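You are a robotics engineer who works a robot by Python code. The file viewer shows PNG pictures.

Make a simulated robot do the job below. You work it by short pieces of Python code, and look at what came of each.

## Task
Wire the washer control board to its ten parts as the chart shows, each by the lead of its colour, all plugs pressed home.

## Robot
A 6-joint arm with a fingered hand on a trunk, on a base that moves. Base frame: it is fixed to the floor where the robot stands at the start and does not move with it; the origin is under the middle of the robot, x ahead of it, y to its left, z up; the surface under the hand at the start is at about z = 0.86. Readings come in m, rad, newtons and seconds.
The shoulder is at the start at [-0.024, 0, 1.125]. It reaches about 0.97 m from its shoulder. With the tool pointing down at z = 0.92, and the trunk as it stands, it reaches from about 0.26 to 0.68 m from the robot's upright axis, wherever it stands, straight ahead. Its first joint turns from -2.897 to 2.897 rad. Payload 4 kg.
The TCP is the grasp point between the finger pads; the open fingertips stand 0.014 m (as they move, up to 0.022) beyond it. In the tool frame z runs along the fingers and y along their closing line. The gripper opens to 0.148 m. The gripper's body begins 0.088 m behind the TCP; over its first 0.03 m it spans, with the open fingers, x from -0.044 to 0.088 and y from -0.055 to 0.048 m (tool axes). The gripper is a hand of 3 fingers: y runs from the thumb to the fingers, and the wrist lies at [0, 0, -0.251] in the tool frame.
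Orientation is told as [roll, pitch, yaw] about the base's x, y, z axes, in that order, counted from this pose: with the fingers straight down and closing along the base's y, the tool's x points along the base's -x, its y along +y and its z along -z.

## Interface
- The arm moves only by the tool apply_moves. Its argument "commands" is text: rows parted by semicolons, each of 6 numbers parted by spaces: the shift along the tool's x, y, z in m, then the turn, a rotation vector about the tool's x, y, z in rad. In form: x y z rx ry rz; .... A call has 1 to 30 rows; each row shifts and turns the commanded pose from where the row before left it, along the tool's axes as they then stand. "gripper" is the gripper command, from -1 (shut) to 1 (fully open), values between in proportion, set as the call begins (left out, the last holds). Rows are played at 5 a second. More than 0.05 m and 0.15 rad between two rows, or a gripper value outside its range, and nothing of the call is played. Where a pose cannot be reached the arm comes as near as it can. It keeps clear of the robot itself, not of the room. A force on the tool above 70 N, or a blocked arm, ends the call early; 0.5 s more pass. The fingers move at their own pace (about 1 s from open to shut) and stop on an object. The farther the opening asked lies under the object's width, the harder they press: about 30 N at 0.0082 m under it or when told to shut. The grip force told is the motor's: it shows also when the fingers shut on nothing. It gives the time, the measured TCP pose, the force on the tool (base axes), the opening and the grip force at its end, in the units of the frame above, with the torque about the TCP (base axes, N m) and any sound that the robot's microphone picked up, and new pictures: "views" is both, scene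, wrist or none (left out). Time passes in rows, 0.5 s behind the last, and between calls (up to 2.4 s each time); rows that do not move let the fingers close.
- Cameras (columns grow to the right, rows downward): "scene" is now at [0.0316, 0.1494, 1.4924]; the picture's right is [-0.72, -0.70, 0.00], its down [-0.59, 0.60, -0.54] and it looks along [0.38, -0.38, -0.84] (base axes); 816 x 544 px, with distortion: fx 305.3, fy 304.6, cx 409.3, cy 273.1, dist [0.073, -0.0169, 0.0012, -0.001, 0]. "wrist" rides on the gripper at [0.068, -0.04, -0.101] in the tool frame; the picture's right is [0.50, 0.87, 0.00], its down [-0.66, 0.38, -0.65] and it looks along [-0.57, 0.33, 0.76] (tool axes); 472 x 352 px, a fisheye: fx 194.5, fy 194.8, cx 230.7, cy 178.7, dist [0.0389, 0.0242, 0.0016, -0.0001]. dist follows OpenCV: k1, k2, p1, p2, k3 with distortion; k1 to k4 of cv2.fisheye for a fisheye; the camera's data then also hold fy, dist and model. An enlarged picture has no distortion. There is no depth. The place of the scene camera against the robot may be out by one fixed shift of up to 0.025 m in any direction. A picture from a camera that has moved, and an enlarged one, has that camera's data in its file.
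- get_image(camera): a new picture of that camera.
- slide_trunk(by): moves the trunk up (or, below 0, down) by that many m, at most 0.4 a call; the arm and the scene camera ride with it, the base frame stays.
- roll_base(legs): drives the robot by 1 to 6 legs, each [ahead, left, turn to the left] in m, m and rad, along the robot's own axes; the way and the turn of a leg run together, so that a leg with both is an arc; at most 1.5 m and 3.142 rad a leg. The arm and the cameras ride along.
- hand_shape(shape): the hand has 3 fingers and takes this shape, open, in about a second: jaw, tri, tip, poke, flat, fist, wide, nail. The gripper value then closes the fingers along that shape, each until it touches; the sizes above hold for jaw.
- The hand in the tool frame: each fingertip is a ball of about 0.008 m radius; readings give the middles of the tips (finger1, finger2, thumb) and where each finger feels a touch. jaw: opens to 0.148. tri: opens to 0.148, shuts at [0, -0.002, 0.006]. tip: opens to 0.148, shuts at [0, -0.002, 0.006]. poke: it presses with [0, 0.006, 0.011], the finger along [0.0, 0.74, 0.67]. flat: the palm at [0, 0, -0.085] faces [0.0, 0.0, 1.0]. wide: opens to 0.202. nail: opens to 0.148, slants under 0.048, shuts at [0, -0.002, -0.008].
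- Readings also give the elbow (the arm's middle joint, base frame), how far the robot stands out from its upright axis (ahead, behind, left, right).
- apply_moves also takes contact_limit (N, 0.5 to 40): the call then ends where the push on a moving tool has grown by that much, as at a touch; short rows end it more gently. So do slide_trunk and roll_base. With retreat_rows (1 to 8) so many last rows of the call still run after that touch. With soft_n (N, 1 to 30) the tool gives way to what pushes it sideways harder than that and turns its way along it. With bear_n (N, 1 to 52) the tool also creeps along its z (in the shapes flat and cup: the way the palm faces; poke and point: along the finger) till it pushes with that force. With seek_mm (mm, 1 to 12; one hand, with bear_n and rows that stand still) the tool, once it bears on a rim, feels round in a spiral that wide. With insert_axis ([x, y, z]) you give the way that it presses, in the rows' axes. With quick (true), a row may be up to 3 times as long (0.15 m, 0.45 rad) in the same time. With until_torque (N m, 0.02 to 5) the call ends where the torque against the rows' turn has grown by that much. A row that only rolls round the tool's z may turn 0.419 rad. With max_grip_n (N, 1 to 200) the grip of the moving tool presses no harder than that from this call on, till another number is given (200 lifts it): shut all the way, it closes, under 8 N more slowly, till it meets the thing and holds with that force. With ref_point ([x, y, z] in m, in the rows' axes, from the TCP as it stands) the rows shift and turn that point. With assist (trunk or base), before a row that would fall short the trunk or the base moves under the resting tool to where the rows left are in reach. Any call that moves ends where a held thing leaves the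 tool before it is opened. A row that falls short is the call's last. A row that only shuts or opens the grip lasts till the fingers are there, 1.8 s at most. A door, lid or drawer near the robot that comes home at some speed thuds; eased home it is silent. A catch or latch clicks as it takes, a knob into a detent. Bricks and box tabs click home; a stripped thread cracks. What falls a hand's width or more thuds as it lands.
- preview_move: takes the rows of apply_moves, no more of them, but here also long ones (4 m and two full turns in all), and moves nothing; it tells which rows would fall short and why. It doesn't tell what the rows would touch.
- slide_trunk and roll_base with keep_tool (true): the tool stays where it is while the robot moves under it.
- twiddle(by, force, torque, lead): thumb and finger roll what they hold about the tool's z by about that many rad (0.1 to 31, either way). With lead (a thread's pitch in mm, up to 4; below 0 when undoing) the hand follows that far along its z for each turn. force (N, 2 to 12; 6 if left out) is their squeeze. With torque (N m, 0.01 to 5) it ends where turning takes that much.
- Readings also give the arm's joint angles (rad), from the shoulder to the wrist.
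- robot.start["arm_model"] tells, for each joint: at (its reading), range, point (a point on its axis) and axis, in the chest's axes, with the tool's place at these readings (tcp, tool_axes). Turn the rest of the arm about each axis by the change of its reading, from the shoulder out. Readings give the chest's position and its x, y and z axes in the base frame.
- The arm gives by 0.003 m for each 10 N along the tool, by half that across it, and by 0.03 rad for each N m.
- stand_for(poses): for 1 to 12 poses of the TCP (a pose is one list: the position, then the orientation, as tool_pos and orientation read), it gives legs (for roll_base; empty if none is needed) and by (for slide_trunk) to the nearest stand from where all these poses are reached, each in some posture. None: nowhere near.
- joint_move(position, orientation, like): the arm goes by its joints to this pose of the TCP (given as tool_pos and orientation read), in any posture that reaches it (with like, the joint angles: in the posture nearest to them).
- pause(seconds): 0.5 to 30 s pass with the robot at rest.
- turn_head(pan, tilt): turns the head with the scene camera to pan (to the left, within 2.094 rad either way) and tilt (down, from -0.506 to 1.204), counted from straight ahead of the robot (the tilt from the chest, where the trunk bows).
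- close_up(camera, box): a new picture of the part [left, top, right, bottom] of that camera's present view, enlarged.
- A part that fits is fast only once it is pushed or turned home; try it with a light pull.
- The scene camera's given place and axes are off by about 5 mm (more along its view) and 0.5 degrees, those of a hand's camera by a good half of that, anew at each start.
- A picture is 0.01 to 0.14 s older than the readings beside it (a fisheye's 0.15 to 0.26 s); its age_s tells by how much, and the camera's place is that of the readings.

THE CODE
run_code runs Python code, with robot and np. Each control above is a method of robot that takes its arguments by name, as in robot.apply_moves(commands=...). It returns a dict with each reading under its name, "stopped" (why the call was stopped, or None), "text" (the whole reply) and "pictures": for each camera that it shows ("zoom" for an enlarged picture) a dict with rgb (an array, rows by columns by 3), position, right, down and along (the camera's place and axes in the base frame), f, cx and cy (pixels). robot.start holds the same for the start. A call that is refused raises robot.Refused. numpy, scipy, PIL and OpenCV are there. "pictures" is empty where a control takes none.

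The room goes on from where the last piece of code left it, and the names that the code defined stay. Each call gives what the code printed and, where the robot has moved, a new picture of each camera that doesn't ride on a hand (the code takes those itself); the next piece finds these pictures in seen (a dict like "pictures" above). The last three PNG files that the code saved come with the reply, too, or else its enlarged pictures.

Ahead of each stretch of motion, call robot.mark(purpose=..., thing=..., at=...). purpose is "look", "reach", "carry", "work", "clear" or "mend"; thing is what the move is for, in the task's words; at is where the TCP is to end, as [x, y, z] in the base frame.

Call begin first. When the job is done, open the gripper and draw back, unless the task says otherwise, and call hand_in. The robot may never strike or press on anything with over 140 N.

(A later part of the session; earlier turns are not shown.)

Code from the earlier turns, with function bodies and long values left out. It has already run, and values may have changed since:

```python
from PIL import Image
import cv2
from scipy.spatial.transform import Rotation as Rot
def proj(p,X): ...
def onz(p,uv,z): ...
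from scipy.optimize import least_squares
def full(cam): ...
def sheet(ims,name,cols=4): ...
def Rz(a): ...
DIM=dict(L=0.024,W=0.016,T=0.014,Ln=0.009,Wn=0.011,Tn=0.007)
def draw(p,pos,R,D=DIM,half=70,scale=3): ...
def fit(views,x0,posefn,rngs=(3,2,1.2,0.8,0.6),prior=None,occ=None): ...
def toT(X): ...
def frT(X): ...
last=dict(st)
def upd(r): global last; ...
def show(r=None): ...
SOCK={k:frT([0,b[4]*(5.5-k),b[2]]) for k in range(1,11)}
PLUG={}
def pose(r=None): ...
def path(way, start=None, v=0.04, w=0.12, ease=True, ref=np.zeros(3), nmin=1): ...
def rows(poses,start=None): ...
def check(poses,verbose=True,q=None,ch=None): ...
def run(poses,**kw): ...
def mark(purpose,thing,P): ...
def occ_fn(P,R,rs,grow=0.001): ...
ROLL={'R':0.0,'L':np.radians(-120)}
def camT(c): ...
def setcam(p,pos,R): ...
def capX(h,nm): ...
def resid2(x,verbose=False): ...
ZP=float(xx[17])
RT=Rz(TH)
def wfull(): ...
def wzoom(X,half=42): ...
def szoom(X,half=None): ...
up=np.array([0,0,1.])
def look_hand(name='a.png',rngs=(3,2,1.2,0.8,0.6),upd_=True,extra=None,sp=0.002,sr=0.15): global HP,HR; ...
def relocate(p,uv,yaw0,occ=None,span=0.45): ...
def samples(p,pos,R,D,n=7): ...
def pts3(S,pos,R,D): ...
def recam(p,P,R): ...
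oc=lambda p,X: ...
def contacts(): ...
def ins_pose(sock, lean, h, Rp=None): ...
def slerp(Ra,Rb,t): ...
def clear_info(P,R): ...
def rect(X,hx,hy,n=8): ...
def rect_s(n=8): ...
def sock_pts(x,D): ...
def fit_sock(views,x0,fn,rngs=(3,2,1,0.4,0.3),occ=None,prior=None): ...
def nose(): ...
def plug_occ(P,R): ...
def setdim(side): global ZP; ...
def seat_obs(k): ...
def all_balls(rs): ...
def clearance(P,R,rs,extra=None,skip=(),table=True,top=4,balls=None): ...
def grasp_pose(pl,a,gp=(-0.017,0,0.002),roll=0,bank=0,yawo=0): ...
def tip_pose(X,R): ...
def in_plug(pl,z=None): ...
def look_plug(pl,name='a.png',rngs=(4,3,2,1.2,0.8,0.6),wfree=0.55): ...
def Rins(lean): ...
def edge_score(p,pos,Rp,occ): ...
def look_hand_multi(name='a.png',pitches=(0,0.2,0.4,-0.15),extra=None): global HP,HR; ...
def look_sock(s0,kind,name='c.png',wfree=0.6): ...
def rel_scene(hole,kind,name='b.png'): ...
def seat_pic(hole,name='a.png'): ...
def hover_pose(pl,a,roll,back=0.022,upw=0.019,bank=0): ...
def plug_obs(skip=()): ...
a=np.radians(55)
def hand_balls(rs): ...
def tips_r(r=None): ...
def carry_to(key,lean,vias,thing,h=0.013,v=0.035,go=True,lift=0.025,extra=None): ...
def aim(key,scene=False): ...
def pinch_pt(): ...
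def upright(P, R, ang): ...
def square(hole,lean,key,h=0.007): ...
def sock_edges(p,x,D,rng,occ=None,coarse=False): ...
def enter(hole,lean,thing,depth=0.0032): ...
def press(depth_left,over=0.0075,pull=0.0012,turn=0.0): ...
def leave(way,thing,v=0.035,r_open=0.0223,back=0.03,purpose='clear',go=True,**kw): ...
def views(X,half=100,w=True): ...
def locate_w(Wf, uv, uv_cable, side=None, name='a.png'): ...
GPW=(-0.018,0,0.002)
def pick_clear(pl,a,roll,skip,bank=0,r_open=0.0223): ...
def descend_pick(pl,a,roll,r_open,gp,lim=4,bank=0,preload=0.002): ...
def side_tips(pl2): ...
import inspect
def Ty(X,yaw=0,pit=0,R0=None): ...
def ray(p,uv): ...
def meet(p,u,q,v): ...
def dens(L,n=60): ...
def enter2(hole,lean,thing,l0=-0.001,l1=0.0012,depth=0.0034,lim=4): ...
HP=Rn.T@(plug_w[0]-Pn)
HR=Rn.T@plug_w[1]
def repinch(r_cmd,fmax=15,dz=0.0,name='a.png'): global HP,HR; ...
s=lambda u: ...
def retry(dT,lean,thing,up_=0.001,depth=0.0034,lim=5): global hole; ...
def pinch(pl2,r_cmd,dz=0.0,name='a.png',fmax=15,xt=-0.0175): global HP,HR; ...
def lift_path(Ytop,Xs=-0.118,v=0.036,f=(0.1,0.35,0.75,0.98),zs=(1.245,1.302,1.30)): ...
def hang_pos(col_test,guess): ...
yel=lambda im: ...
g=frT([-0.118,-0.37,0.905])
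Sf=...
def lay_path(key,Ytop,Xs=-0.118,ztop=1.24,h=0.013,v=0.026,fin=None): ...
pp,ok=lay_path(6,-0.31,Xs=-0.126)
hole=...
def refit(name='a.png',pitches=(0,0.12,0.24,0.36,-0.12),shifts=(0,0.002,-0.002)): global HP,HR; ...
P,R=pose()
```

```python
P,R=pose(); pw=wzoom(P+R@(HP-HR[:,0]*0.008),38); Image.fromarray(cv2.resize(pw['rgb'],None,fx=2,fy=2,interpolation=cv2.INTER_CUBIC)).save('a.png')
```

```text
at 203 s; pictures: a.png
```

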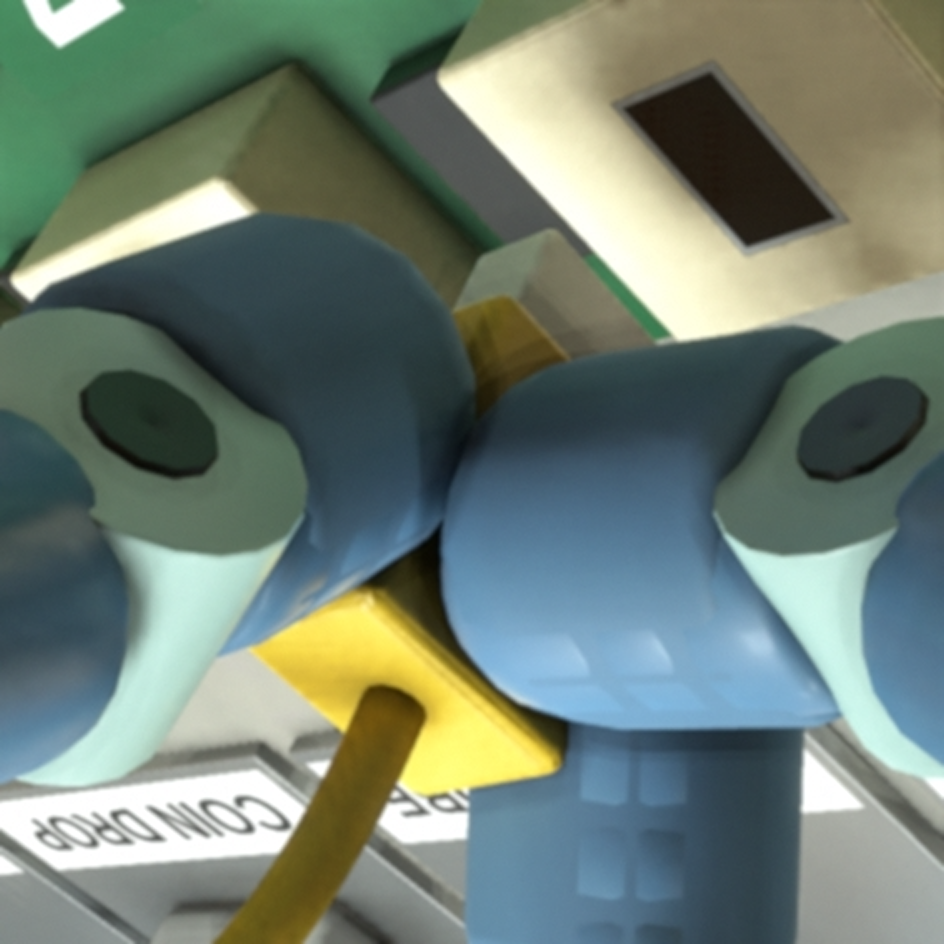

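```python
def fine(name='a.png',rngs=(0.8,0.6,0.5)):
    global HP,HR
    P,R=pose(); occ=occ_fn(P,R,tips_r(),0.0022); pw=wzoom(P+R@(HP-HR[:,0]*0.008),38)
    T_=[np.array(t) for t in (last.get('touch') or []) if t is not None]; loc=[HR.T@(t-HP) for t in T_]
    sd=[(t,np.sign(l[1])) for t,l in zip(T_,loc) if abs(l[1])>DIM['W']/2-0.0028]
    g=lambda x:(HP+HR@x[:3],HR@Rot.from_rotvec(x[3:]).as_matrix())
    f=lambda x,i=0:(P+R@g(x)[0],R@g(x)[1],DIM)
    prior=lambda x:np.r_[x[:3]/0.003*0.3,x[3:]/0.2*0.3,[((g(x)[1].T@(t-g(x)[0]))[1]-s_*DIM['W']/2)/0.0006*0.3 for t,s_ in sd]]
    x,e=fit([pw],np.zeros(6),f,rngs=rngs,occ=occ,prior=prior); HP,HR=g(x); print('fine',x.round(4),'fit %.3f score %.0f lean %.1f'%(e,edge_score(pw,P+R@HP,R@HR,occ),np.degrees(np.arccos(HR[2,0])))); contacts()
    if name: sheet([draw(pw,P+R@HP,R@HR,half=210,scale=1.5)],name)
def pnp_hand(pw,pts):
    global HP,HR
    P,R=pose(); X=np.array([p[0] for p in pts])*1e-3; U=np.array([p[1] for p in pts])/2-0.25
    T_=[np.array(t) for t in last['touch'] if t is not None]; sd=[(t,np.sign((HR.T@(t-HP))[1])) for t in T_ if abs((HR.T@(t-HP))[1])>DIM['W']/2-0.003]
    g=lambda x:(HP+HR@x[:3],HR@Rot.from_rotvec(x[3:]).as_matrix())
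    def res(x): ph,Rh=g(x); return np.r_[(proj(pw,P+(ph+X@Rh.T)@R.T)-U).ravel()/1.5,[((Rh.T@(t-ph))[1]-s_*DIM['W']/2)/0.0006 for t,s_ in sd]]
    s=least_squares(res,np.zeros(6),x_scale=1e-3); print(s.x,s.fun.round(1)); HP,HR=g(s.x)
pnp_hand(pw,[((9,-5.9,3.4),(552,229)),((9,-5.9,-3.4),(482,255)),((-0.4,-8.6,6.1),(509,297)),((-23.6,-8.6,6.1),(371,590)),((-23.6,8.6,6.1),(563,770)),((-23.6,8.6,-6.1),(425,793)),((-24,0,0),(394,705))])
fine(); P,R=pose(); print(RT.T@R@HR)
```

```text
[ 0.0171 -0.009  -0.0354 -0.7166 -0.1312  0.754 ] [-27.9  10.8  -2.8  10.2   5.4  20.2  73.1  18.  -63.4 -25.6 -12.1 -27.8  31.1  -7.4   0.5 -11.8]
fine [ 0.0047 -0.0007  0.0004 -0.0919 -0.0527  0.0819] fit 0.087 score 5 lean 48.0
   tip [-0.0292 -0.0111  0.0556] touch [-0.0265 -0.0089  0.0478]
   tip [-0.0364 -0.0099  0.0406] touch [-0.0339 -0.0092  0.0446]
   tip [-0.0162  0.0008  0.0576] touch [-0.0203 -0.0006  0.055 ]
[[-0.7164 -0.3897 -0.5788]
 [-0.1593 -0.7162  0.6795]
 [-0.6793  0.5789  0.451 ]]
at 203 s; pictures: a.png
```

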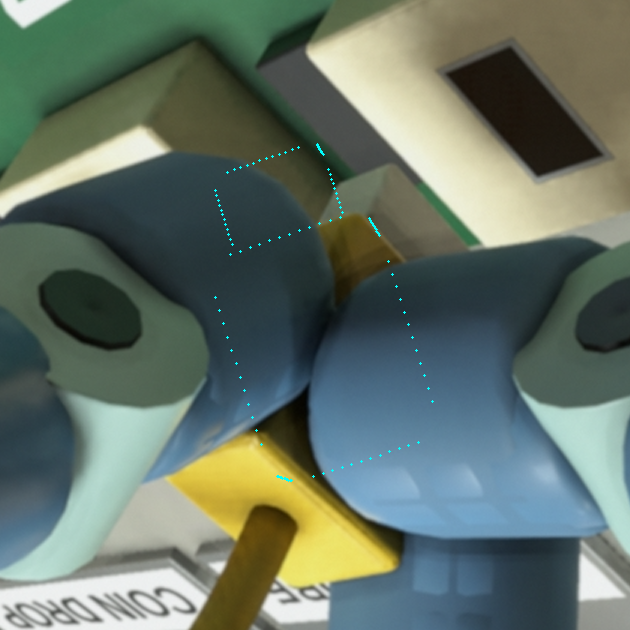

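```python
HR=R.T@Rins(1); HP=np.array([-0.0002,0,0.0207])
pnp_hand(pw,[((9,5.9,3.4),(552,229)),((9,5.9,-3.4),(482,255)),((-0.4,8.6,6.1),(509,297)),((-23.6,8.6,6.1),(371,590)),((-23.6,-8.6,6.1),(563,770)),((-23.6,-8.6,-6.1),(425,793)),((-24,0,0),(394,705))])
fine(); P,R=pose(); print(RT.T@R@HR)
```

```text
[-0.0007 -0.     -0.0027  0.0382  0.1007  0.0051] [ 0.9 -0.3 -0.5  0.9 -0.1 -1.4 -0.4  0.6  0.  -0.3 -0.7  0.4  0.6 -0.  -0.3  1.4]
fine [ 0.0003  0.     -0.0004  0.003  -0.0186  0.0081] fit 0.027 score 27 lean 25.5
   tip [-0.0177  0.0002  0.0145] touch [-0.0131 -0.0018  0.0076]
   tip [-0.016  -0.0136  0.0054] touch [-0.0165 -0.0091  0.0069]
   tip [-0.0157  0.0149  0.0048] touch [-0.0166  0.01    0.0048]
[[-0.0143 -0.9991  0.0411]
 [-0.0815  0.0421  0.9958]
 [-0.9966  0.0109 -0.082 ]]
at 203 s; pictures: a.png
```

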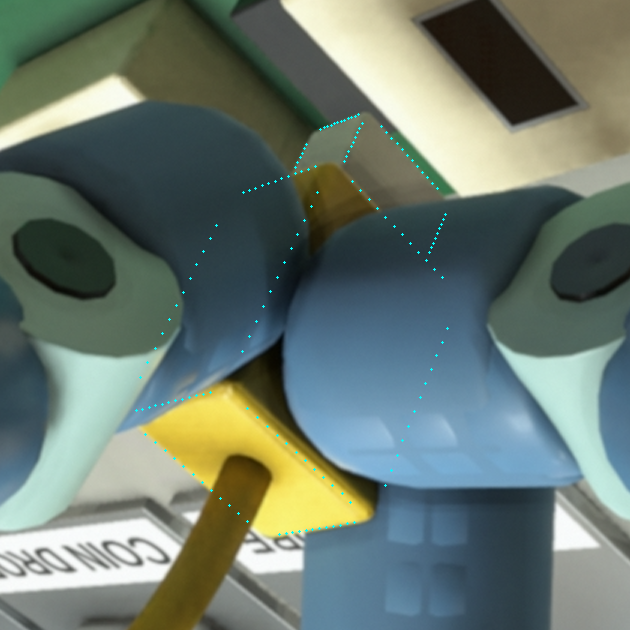

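```python
def square(hole,lean,key,h=0.007,force=False):
    P,R=pose(); Pi,Ri=ins_pose(hole,lean,h); ang=Rot.from_matrix(Ri@R.T).magnitude(); print('turn %.3f'%ang)
    if ang<0.06 and not force: return hole
    run(path([(Pi,Ri)],v=0.006,w=0.08,ease=False,ref=HP+HR[:,0]*DIM['Ln']))
    fine('a.png',rngs=(1.2,0.8,0.6,0.5)); return look_sock(hole,'board' if isinstance(key,int) else 'part')
hole=square(hole,1,6,h=0.0065)
```

```text
turn 0.093
t 204.0 stop None T [ 0.0015 -0.0144  0.92  ] F [-0.6, 0.0, 0.3] M [0.01, -0.02, -0.01] gap 0.0141 gf 14.8
    {'fingertips': [[0.002, 0.0014, -0.0004], [-0.01, 0.0113, 0.0055], [-0.0005, -0.0141, 0.0045]], 'touch': [[-0.0033, 0.0022, 0.0064], [-0.0089, 0.0077, 0.0048], [-0.0023, -0.0103, 0.0052]], 'joint angles': [-0.4, 0.557, 0.0, 1.789, -0.6, 0.935, 0.447], "joints allow a turn about the tool's z of": [2.443, -3.316]}
fine [ 0.0005 -0.0002 -0.0006 -0.0252 -0.0113 -0.0294] fit 0.063 score 28 lean 26.2
   tip [-0.018  -0.0004  0.0154] touch [-0.014  -0.003   0.0082]
   tip [-0.016  -0.014   0.0059] touch [-0.0168 -0.0102  0.0059]
   tip [-0.0172  0.0132  0.0061] touch [-0.0167  0.009   0.0055]
socket shift [ 0.0005 -0.0005  0.    ] yaw 0.001 fit 0.021 | free [ 0.0011 -0.0015 -0.0011] 0.007 [8 3 4 8] | nose-hole [0.0019 0.0017 0.0066]
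at 204 s; pictures: scene, a.png, c.png
```

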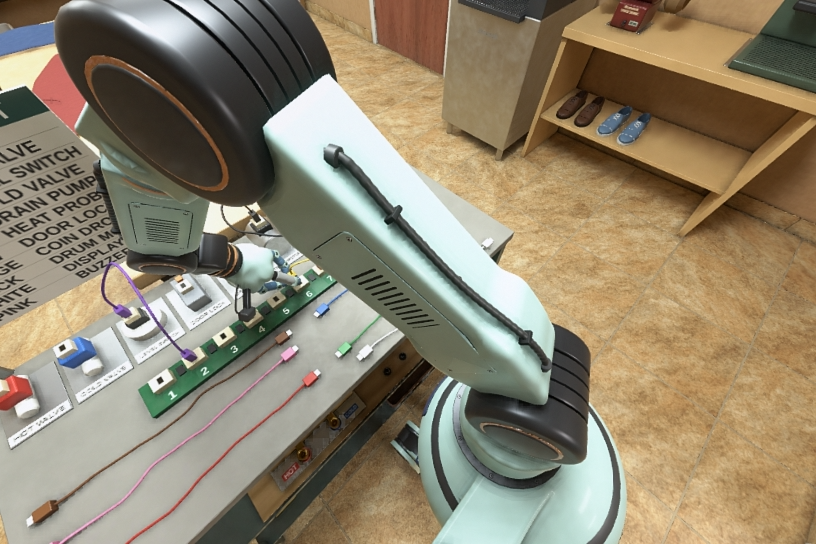

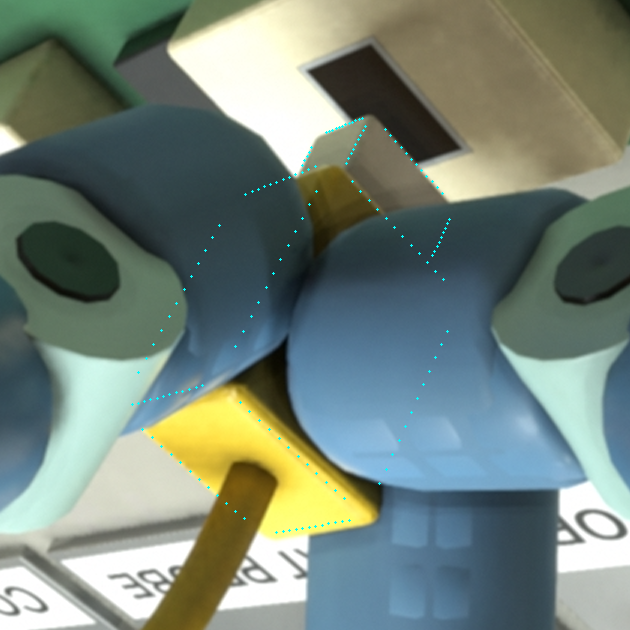

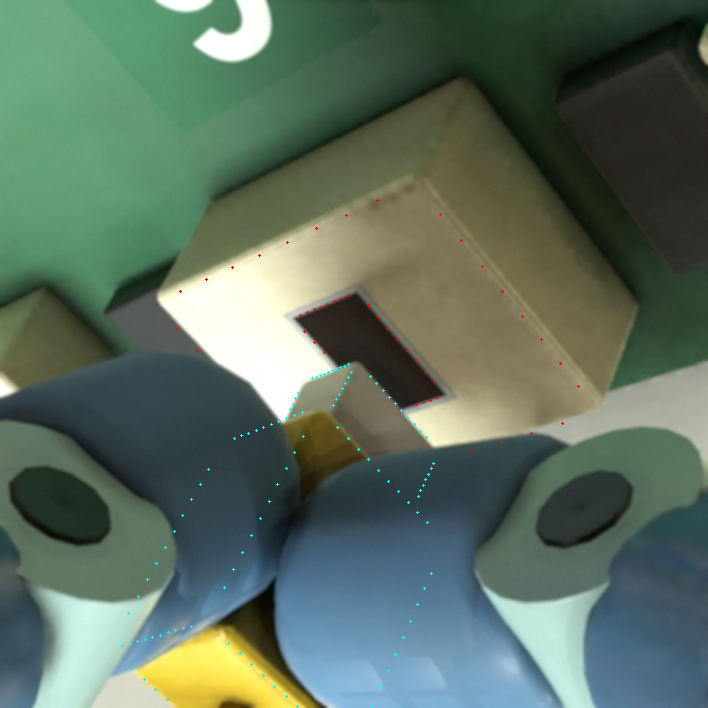

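```python
enter2(hole,1,'yellow lead',l0=-0.0003,l1=0.0005,depth=0.003,lim=3.5)
```

```text
t 206.6 stop None T [-0.0016 -0.0154  0.9123] F [0.3, -1.2, 2.2] M [-0.03, -0.04, 0.01] gap 0.0145 gf 15.1
    {'mean force': [1.0, -0.6, 2.29], 'fingertips': [[0.002, 0.0014, -0.0004], [-0.01, 0.0113, 0.0055], [-0.0005, -0.0141, 0.0045]], 'touch': [[-0.0032, 0.0029, 0.0076], [-0.0072, 0.0066, 0.0053], [-0.0024, -0.0108, 0.0051]], 'joint angles': [-0.391, 0.583, 0.0, 1.768, -0.576, 0.949, 0.442], "joints allow a turn about the tool's z of": [2.443, -3.316]}
nose-hole [-0.0024  0.0007 -0.0012] rows 10
at 207 s; pictures: scene, a.png
```

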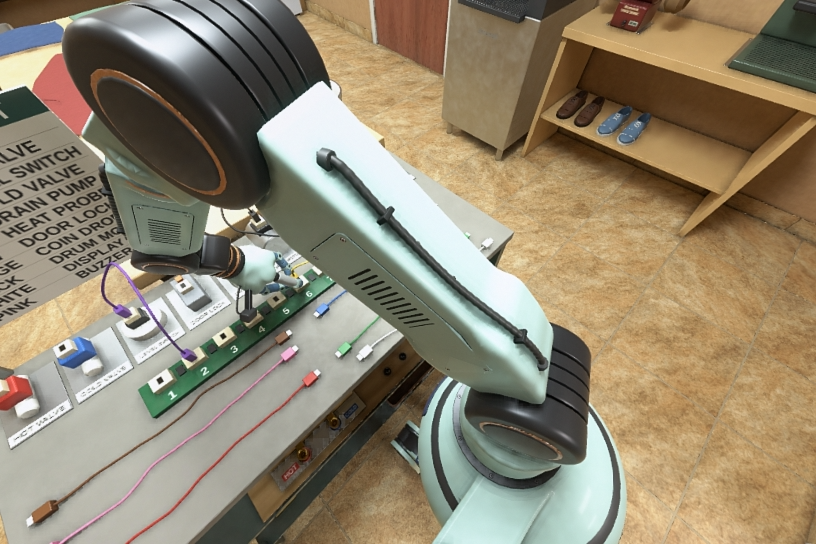

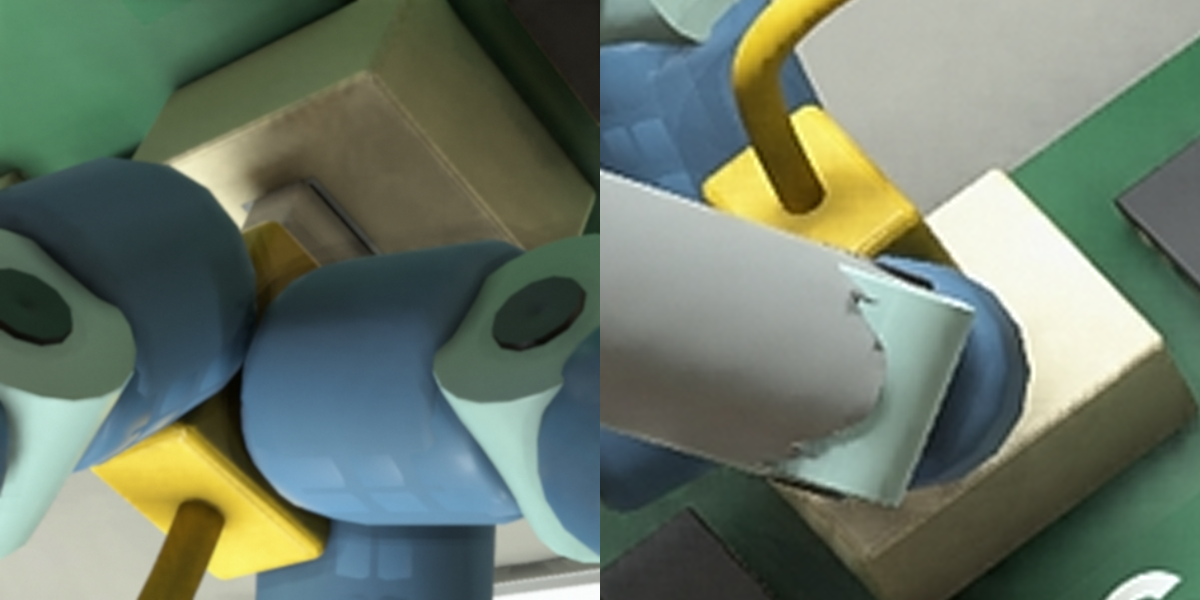

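```python
pw=wzoom(hole+up*0.002,14); Image.fromarray(cv2.resize(pw['rgb'],(944,944),interpolation=cv2.INTER_CUBIC)).save('a.png')
```

```text
at 207 s; pictures: a.png
```

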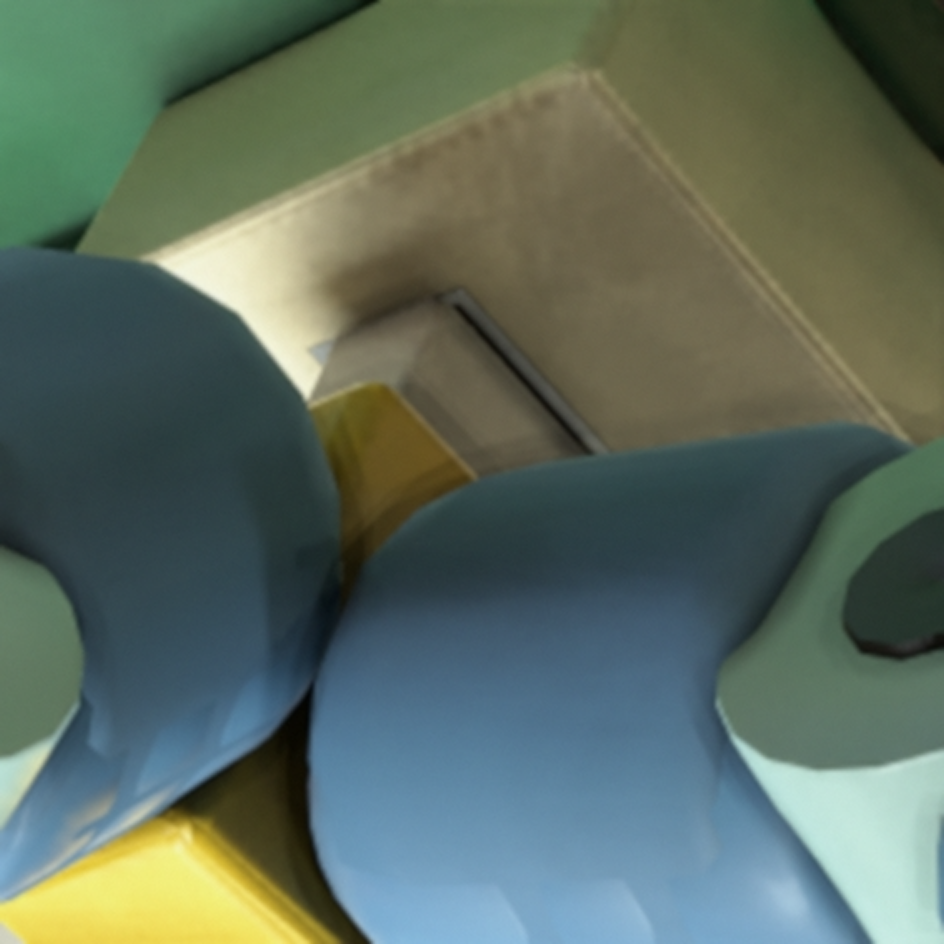

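```python
retry([0.0015,-0.0003],1,'yellow lead',up_=0.0014,depth=0.0024)
```

```text
t 208.3 stop stopped in row 6: the force on the tool changed by as much as was asked; the commanded pose now lies on the row's line, as far along as the tool got T [ 0.0023 -0.0159  0.9106] F [-0.6, 0.0, 0.1] M [0.01, 0.06, -0.02] gap 0.0142 gf 11.6
    {'fingertips': [[0.002, 0.0014, -0.0004], [-0.0084, 0.0108, 0.0046], [0.0004, -0.0151, 0.006]], 'touch': [[-0.0035, 0.0006, 0.0052], [-0.0083, 0.0063, 0.0048], [-0.0021, -0.0099, 0.0053]], 'joint angles': [-0.389, 0.59, 0.0, 1.759, -0.574, 0.951, 0.436], "joints allow a turn about the tool's z of": [2.443, -3.316], 'stopped in row 6': "the force on the tool changed by as much as was asked; the commanded pose now lies on the row's line, as far along as the tool got"}
[ 0.0024 -0.0002 -0.0017]
at 208 s; pictures: scene, a.png
```

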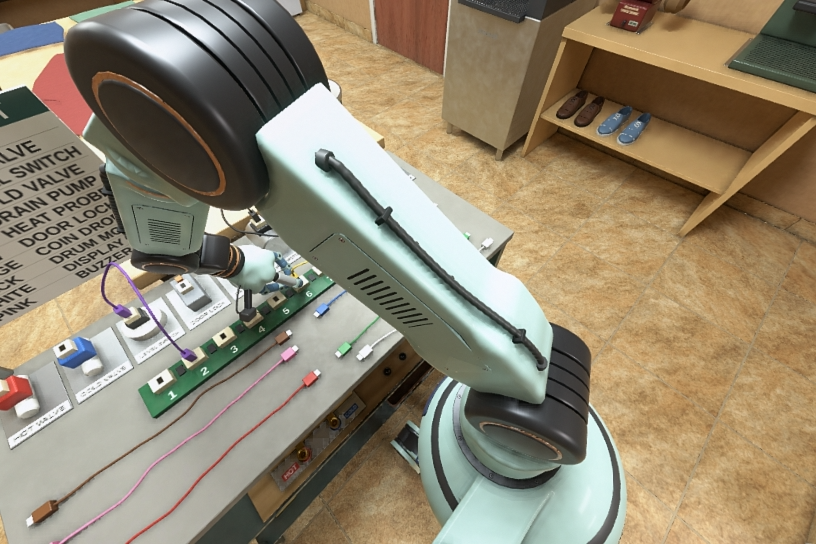

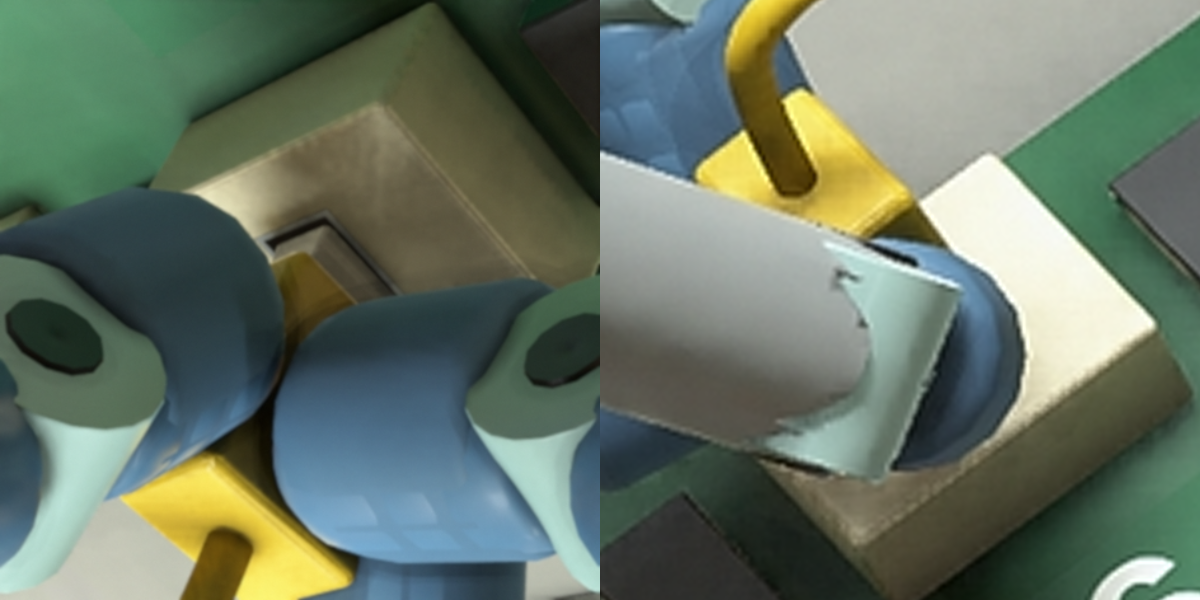

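```python
r=press(0.0052,over=0.0075,pull=0.002,turn=0.0); seat_pic(hole)
```

```text
t 210.8 stop None T [ 0.0009 -0.016   0.9059] F [-0.3, 0.6, -7.5] M [0.09, -0.04, 0.02] gap 0.0143 gf 15.5
    {'mean force': [0.13, -0.99, -8.15], 'fingertips': [[0.0017, -0.0003, -0.0002], [-0.0084, 0.0108, 0.0046], [0.0004, -0.0151, 0.006]], 'touch': [[-0.0034, 0.0016, 0.0079], [-0.0084, 0.0062, 0.0048], [-0.0022, -0.0109, 0.0055]], 'joint angles': [-0.386, 0.595, 0.0, 1.765, -0.578, 0.939, 0.44], "joints allow a turn about the tool's z of": [2.443, -3.316], 'heard': 'snap'}
sunk [-0.0013 -0.0001 -0.0047]
at 211 s; pictures: scene, a.png
```

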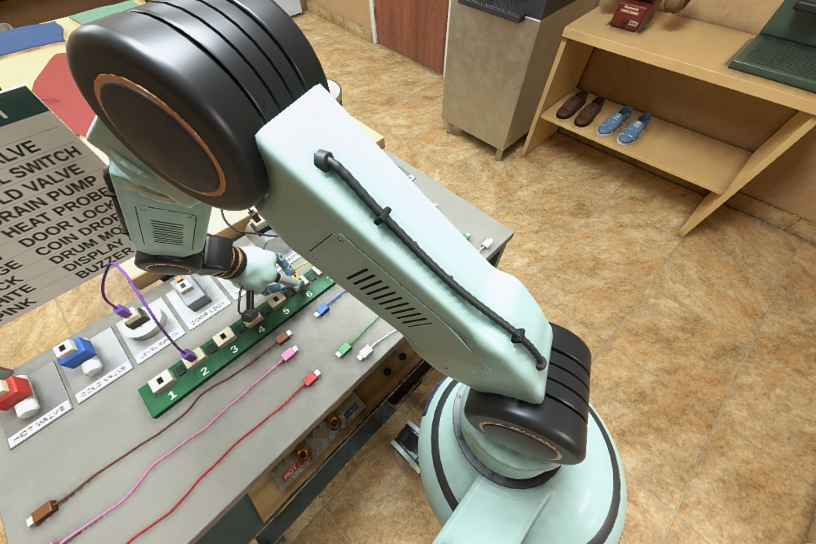

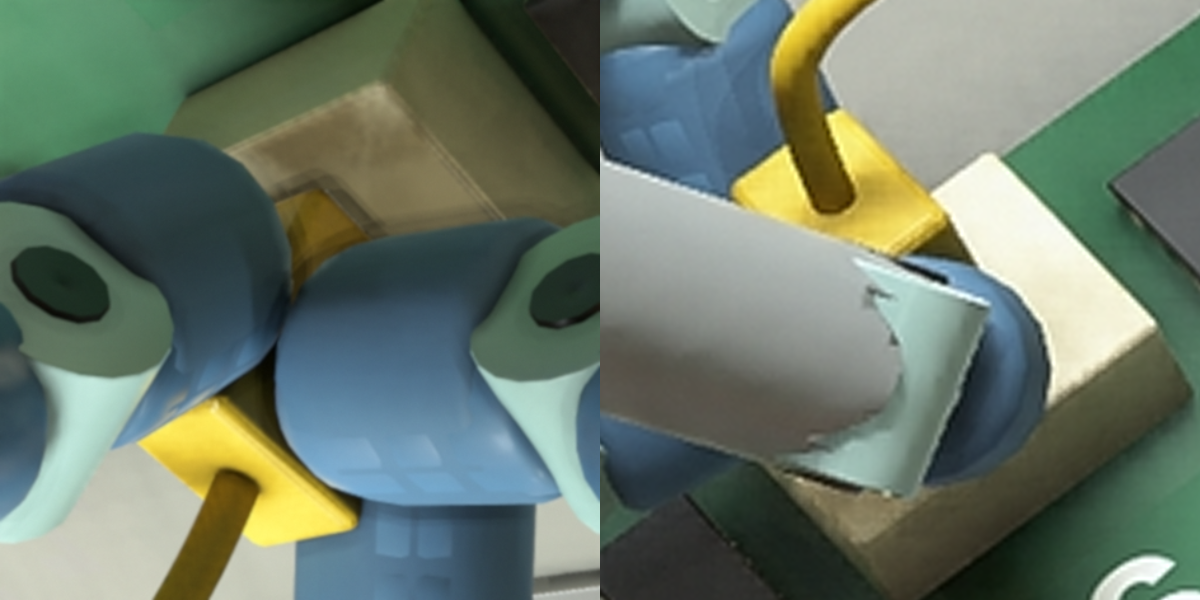

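```python
seat_obs(6); PLUG.pop(('yellow','L'))
Wf=wfull(); Image.fromarray(cv2.resize(Wf['rgb'],None,fx=2,fy=2,interpolation=cv2.INTER_CUBIC)).save('a.png')
Image.fromarray(cv2.resize(wzoom(frT([-0.11,-0.35,0.868]),36)['rgb'],None,fx=1.5,fy=1.5)).save('b.png')
```

```text
at 211 s; pictures: a.png, b.png
```

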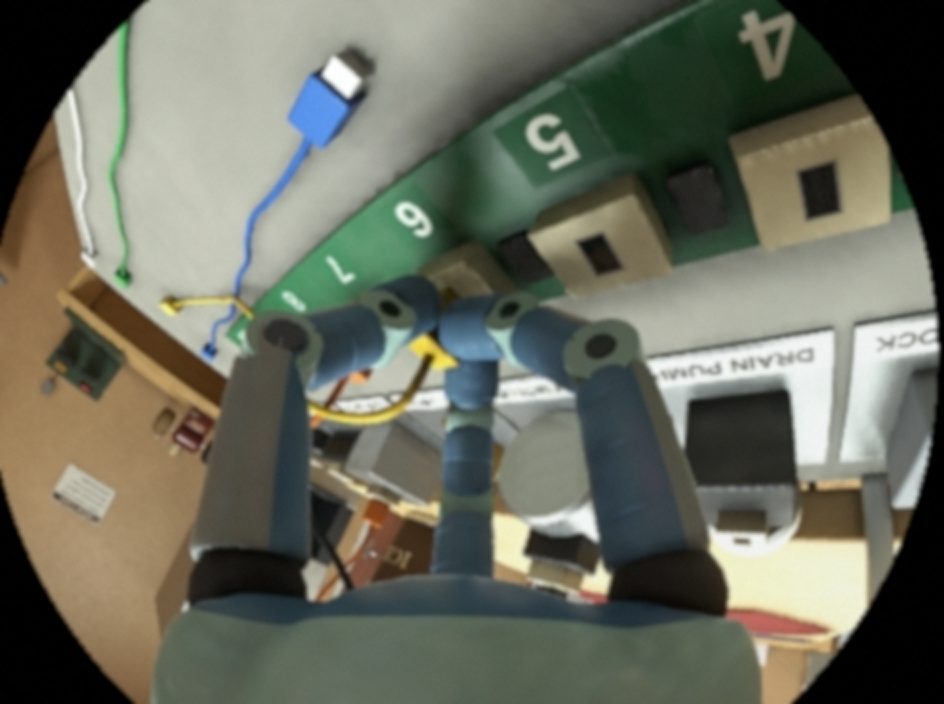

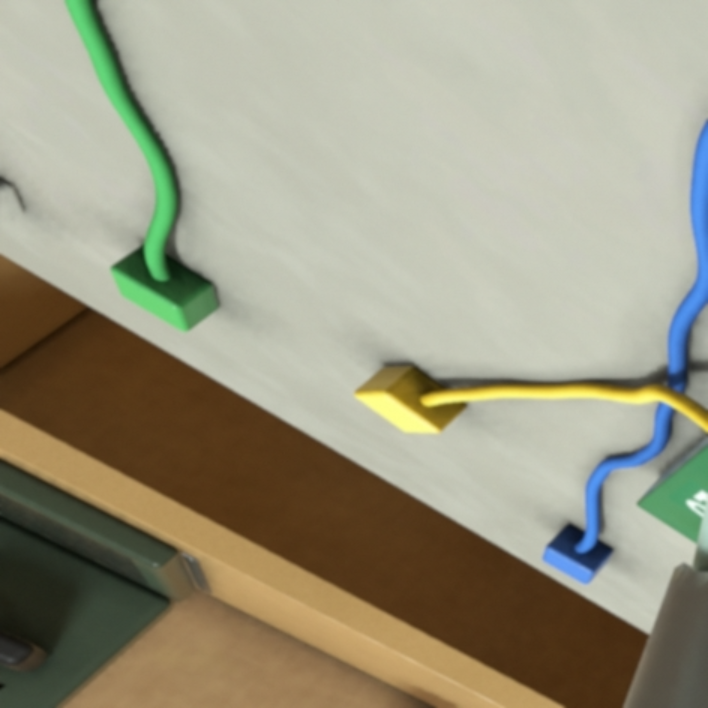

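```python
pl=locate_w(Wf,(170,306),(205,299),side=False,name='b.png'); PLUG[('yellow','R')]=pl.copy(); roll=ROLL['R']
print(pick_clear(pl,a,roll,[('yellow','R')]))
P,R=pose(); Ph,Rh=hover_pose(pl,a,roll,back=0.03,upw=0.03); n=Rz(pl[3])[:,0]
way=[(frT([-0.08,-0.02,1.0]),slerp(R,Rh,0.05)),(frT([-0.125,-0.17,1.04]),slerp(R,Rh,0.5)),(Ph+up*0.05-n*0.02-RT[:,0]*0.008,slerp(R,Rh,0.92)),(Ph,Rh)]
pp=leave(way,'yellow lead',go=False)
```

```text
side False [-0.1151 -0.3818  0.8667] yaw -1.907 score 34
[(14.4, 'board', 33), (37.5, 's10', 28), (np.float64(50.7), 'greenR', 0)]
n 18 ikerr 0.0000 max dq [0.08 0.1  0.   0.11 0.08 0.05 0.14] end q [ 0.1   0.65  0.    2.01 -1.11  1.07 -0.39] min|q6| 0.94
path clear (25.2, 'board', 40)
at 211 s; pictures: b.png
```

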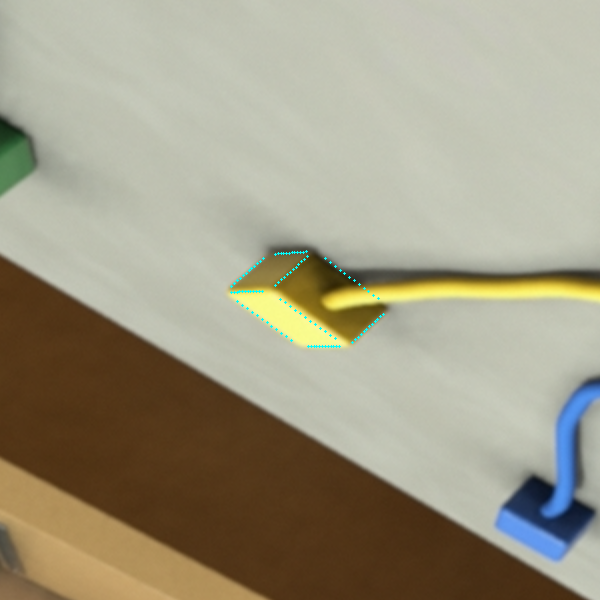

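```python
pp=leave(way,'yellow lead',purpose='reach')
def find_plug(pl,name='a.png'):
    P,R=pose(); occ=occ_fn(P,R,tips_r(),0.002); pw=wzoom(pl[:3]-Rz(pl[3])[:,0]*0.008); best=None
    for dx,dy in ((0,0),(0.006,0),(-0.006,0),(0.012,0),(-0.012,0),(0,0.005),(0,-0.005)):
        x0=pl[:3]+Rz(pl[3])@np.array([dx,dy,0])
        x,e=fit([pw],np.r_[x0[:2],pl[3]],lambda x,i:(np.r_[x[:2],ZP],Rz(x[2]),DIM),rngs=(4,3,2,1.2,0.8),occ=occ); s_=edge_score(pw,np.r_[x[:2],ZP],Rz(x[2]),occ)
        if best is None or s_>best[0]: best=(s_,np.r_[x[:2],ZP,x[2]])
    print('score',best[0],(best[1][:3]-pl[:3])@RT); return look_plug(best[1],name,rngs=(1.2,0.8,0.6))
pl2=find_plug(pl)
```

```text
n 18 ikerr 0.0000 max dq [0.08 0.1  0.   0.11 0.08 0.05 0.14] end q [ 0.1   0.65  0.    2.01 -1.11  1.07 -0.39] min|q6| 0.94
path clear (25.2, 'board', 40)
t 214.9 stop None T [-0.1026 -0.3367  0.9132] F [-0.1, 0.4, 0.2] M [0.03, 0.0, -0.03] gap 0.0286 gf 0.0
    {'fingertips': [[0.0192, 0.0116, 0.0066], [-0.0185, 0.0108, 0.0066], [0.0001, -0.0221, 0.0064]], 'joint angles': [0.094, 0.642, 0.0, 2.012, -1.1, 1.084, -0.394], "joints allow a turn about the tool's z of": [3.316, -2.618]}
score 49.649957553042036 [0.0001 0.0057 0.    ]
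plug moved by [-0.0001  0.0003  0.0003] 0.001 fit 0.036 free dz 0.0005 0.028 | T [-0.115  -0.3757  0.867 ] yaw -1.921
at 215 s; pictures: scene, a.png
```

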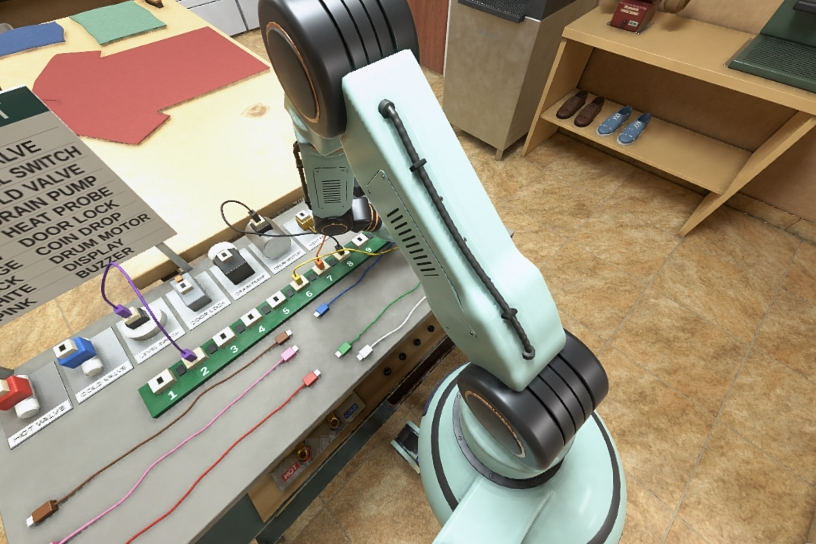

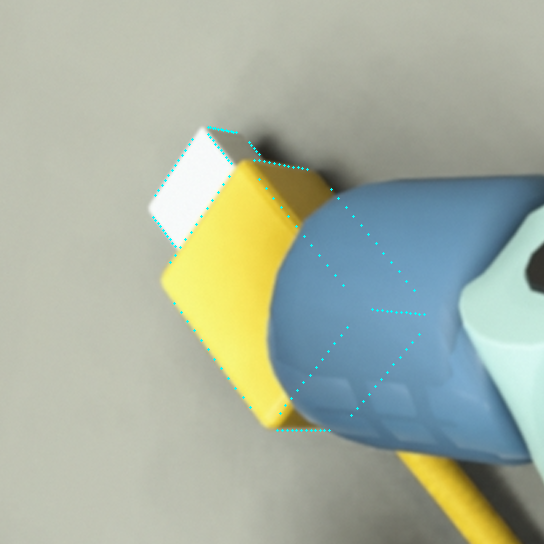

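```python
print(pick_clear(pl2,a,roll,[('yellow','R')]))
Pg,Rg=grasp_pose(pl2,a,gp=GPW,roll=roll); mark('reach','yellow lead',Pg)
Pg,Rg=descend_pick(pl2,a,roll,0.0223,GPW)
pl3=look_plug(pl2); print(side_tips(pl3))
```

```text
[(11.1, 'board', 34), (34.6, 's10', 29), (np.float64(53.9), 'greenR', 0)]
t 218.4 stop None T [-0.1091 -0.36    0.88  ] F [1.4, -0.1, 6.1] M [-0.01, 0.02, 0.0] gap 0.0278 gf 0.0
    {'fingertips': [[0.0191, 0.01, 0.006], [-0.0192, 0.0106, 0.0065], [0.0001, -0.0221, 0.0064]], 'touch': [[0.0218, 0.0175, 0.0114], [-0.0215, 0.0167, 0.0109], None], 'joint angles': [0.148, 0.716, 0.0, 2.007, -1.176, 1.026, -0.333], "joints allow a turn about the tool's z of": [3.316, -2.618], 'a touch in row 10; it went on from row 13': ''}
off target [ 0.0001 -0.0002  0.0008] tips z [np.float64(0.0082), np.float64(0.0074), np.float64(0.0342)]
plug moved by [-0.     -0.0004 -0.0002] 0.001 fit 0.033 free dz 0.0002 0.035 | T [-0.1151 -0.3761  0.8668] yaw -1.921
[[-0.018   0.0192  0.0008]
 [-0.0179 -0.0191  0.0015]]
at 218 s; pictures: scene, a.png
```

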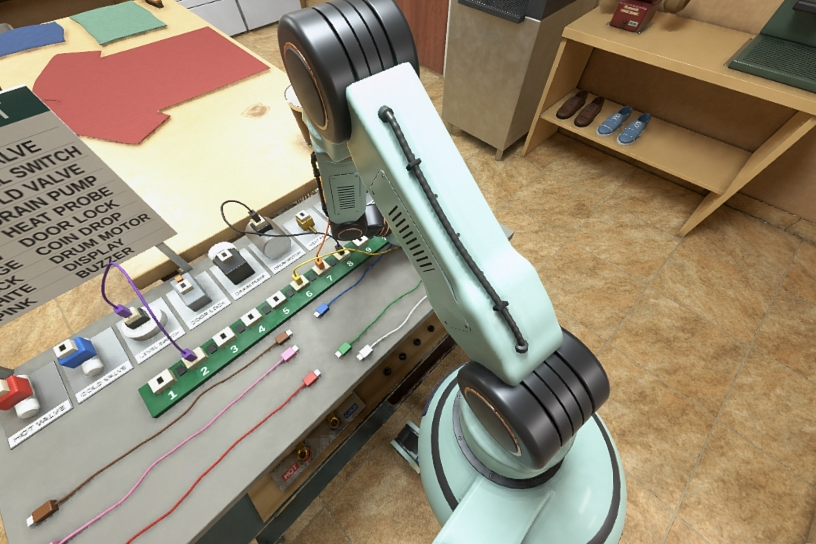

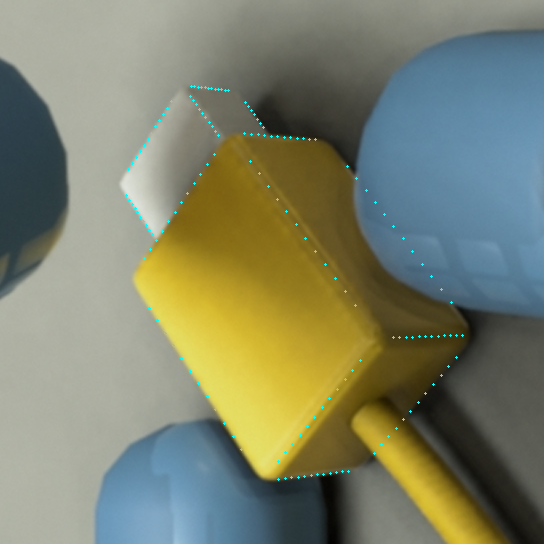

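```python
pinch(pl3,0.012,dz=-0.001)
vias=[((-0.135,-0.31,0.99),0.12),((-0.15,-0.12,1.11),0.5),((-0.07,0.06,1.125),0.85),((0.075,0.125,1.045),1.0)]
pp=carry_to('door',-1,vias,'yellow lead',go=False); r=robot.preview_move(commands='; '.join(rows(pp)[:30])); print(r['text'][:150])
```

```text
t 219.5 stop None T [-0.1082 -0.3608  0.8776] F [-0.6, -0.5, 0.2] M [-0.04, 0.01, 0.03] gap 0.0153 gf 14.6
    {'mean force': [0.23, 0.47, 0.93], 'fingertips': [[0.0116, 0.0019, 0.0046], [-0.0157, 0.0044, 0.005], [-0.0002, -0.0076, 0.0008]], 'touch': [[0.0069, 0.0016, 0.0052], [-0.0112, 0.0038, 0.005], [0.0011, -0.0025, 0.0048]], 'joint angles': [0.15, 0.723, 0.0, 2.005, -1.18, 1.023, -0.33], "joints allow a turn about the tool's z of": [3.316, -2.618]}
in hand shift [ 0.0002  0.     -0.0003  0.0033  0.0006  0.0058] fit 0.043 score 25
   lean 40.1 deg
   tip [-0.0173 -0.0137  0.0069] touch [-0.0165 -0.009   0.0069]
   tip [-0.018   0.0137  0.0058] touch [-0.0177  0.0091  0.0061]
   tip [-0.0138 -0.0024  0.0171] touch [-0.0141 -0.0034  0.0105]
[-0.0022 -0.0034  0.0224]
n 27 ikerr 0.0000 max dq [0.04 0.12 0.   0.14 0.13 0.04 0.14] end q [-0.12  0.82  0.    1.25  0.83  1.01 -1.87] min|q6| 0.99
path clear (18.9, 'chart', 35) seat [(5.9, 'door_s', 77), (6.4, 'drain_s', 60), (6.7, 'drain', 61)]
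  wrist [ 0.1485 -0.0226  1.1426] cam [0.0777 0.0447 1.0054] maxX fingers 0.203 low 0.933 tilt 40.1
every row is in reach
fingertips at the last pose, as now bent (base frame): [[0.745, -0.185, 0.948], [0.772, -0.192, 0.949], [0.754, -0.197, 0.945]]
at 220 s; pictures: scene, a.png
```

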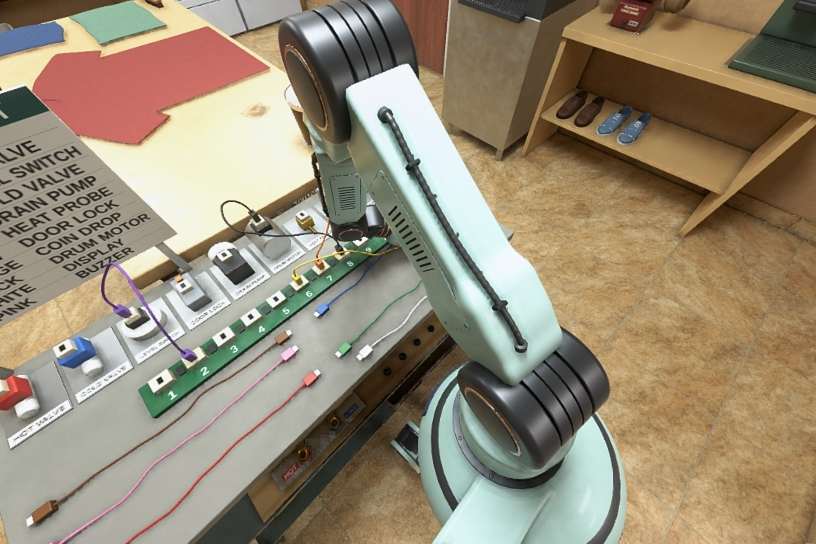

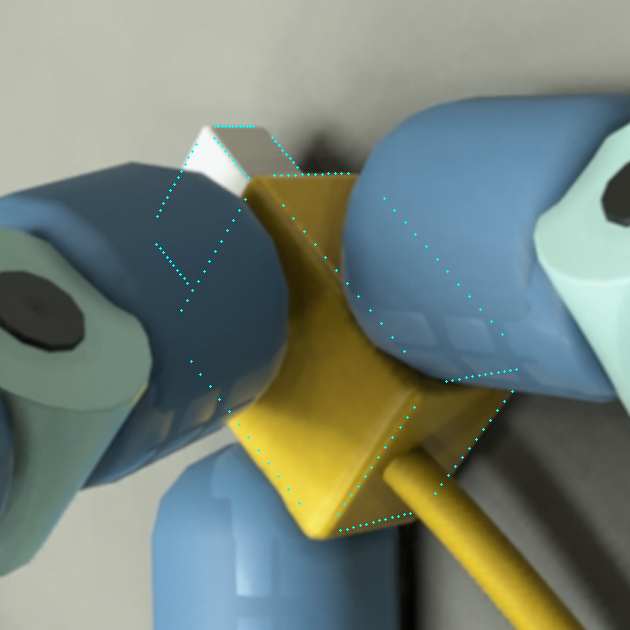

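```python
r=upd(robot.pause(seconds=0.5)); show(r); fine('a.png',rngs=(1.2,0.8,0.6,0.5))
```

```text
t 220.0 stop None T [-0.1081 -0.3608  0.8778] F [0.0, 0.0, 0.7] M [0.0, 0.0, 0.05] gap 0.0152 gf 14.6
    {'mean force': [-0.21, 0.19, -0.15], 'fingertips': [[0.0129, 0.0023, 0.0052], [-0.0157, 0.0044, 0.005], [-0.0002, -0.0076, 0.0008]], 'touch': [[0.0073, 0.0025, 0.005], [-0.0099, 0.0044, 0.0049], [0.0005, -0.0019, 0.0058]], 'joint angles': [0.15, 0.723, 0.0, 2.005, -1.18, 1.023, -0.33]}
fine [-0.0002 -0.0007  0.0029  0.0207 -0.0955  0.0078] fit 0.066 score 30 lean 45.5
   tip [-0.0166 -0.0141  0.0052] touch [-0.0167 -0.0085  0.0053]
   tip [-0.0173  0.0146  0.0043] touch [-0.0176  0.0088  0.0043]
   tip [-0.0122 -0.0013  0.0155] touch [-0.0128 -0.0018  0.0079]
at 220 s; pictures: scene, a.png
```

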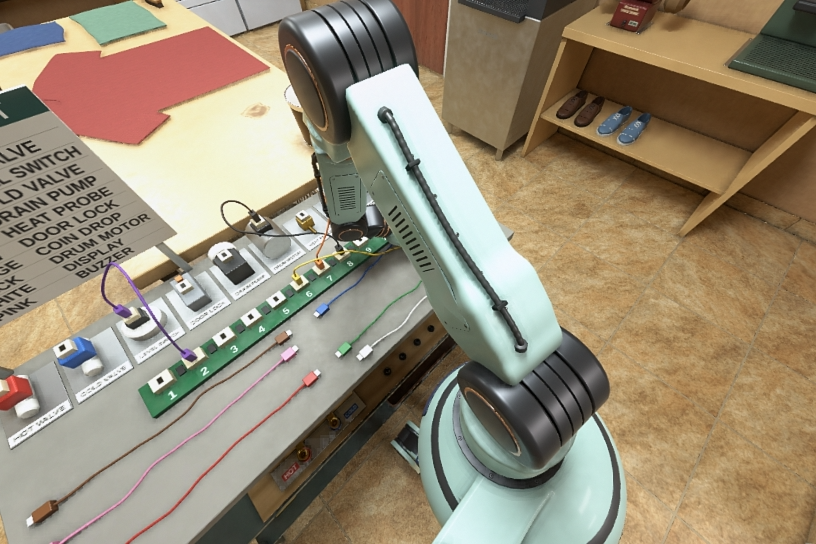

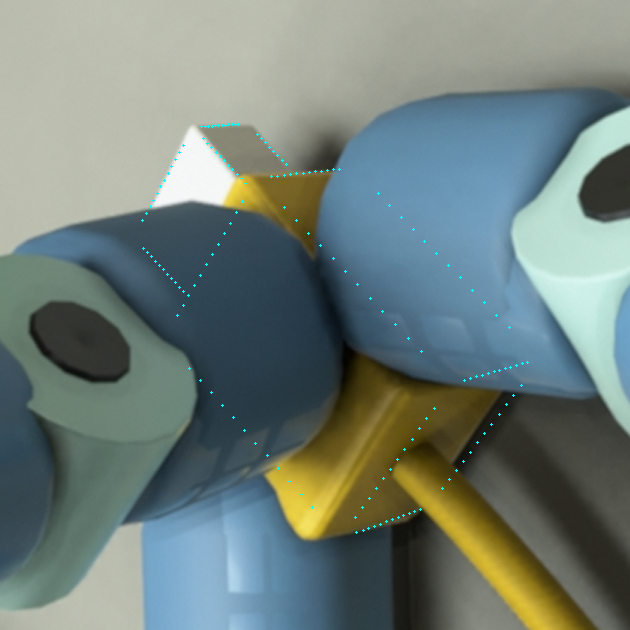

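```python
HP=np.array([-0.0012,-0.005,0.0205]); HR=pose()[1].T@Rz(pl3[3]); lhm('a.png',pitches=(0,0.1,-0.1))
src=inspect.getsource(pinch).replace("[(P+d,R),(P+d,R),(P+d,R)]","[(P+d,R)]*5"); exec(src)
pp=carry_to('door',-1,vias,'yellow lead',go=False)
```

```text
in hand shift [ 0.0001  0.0001 -0.0008 -0.0427 -0.0869  0.0283] fit 0.061 score 33
   lean 40.1 deg
   tip [-0.0171 -0.0144  0.0029] touch [-0.0172 -0.0088  0.0031]
   tip [-0.0178  0.0143  0.0026] touch [-0.0181  0.0085  0.0025]
   tip [-0.0137 -0.0018  0.0139] touch [-0.0136 -0.0022  0.0063]
n 27 ikerr 0.0000 max dq [0.04 0.12 0.   0.14 0.13 0.04 0.14] end q [-0.13  0.82  0.    1.24  0.83  1.01 -1.86] min|q6| 0.99
path clear (18.0, 'chart', 35) seat [(5.0, 'door_s', 77), (6.6, 'drain', 61), (8.9, 'drain_s', 60)]
  wrist [ 0.15   -0.0195  1.1424] cam [0.0785 0.0479 1.0057] maxX fingers 0.204 low 0.933 tilt 40.1
at 220 s; pictures: a.png
```

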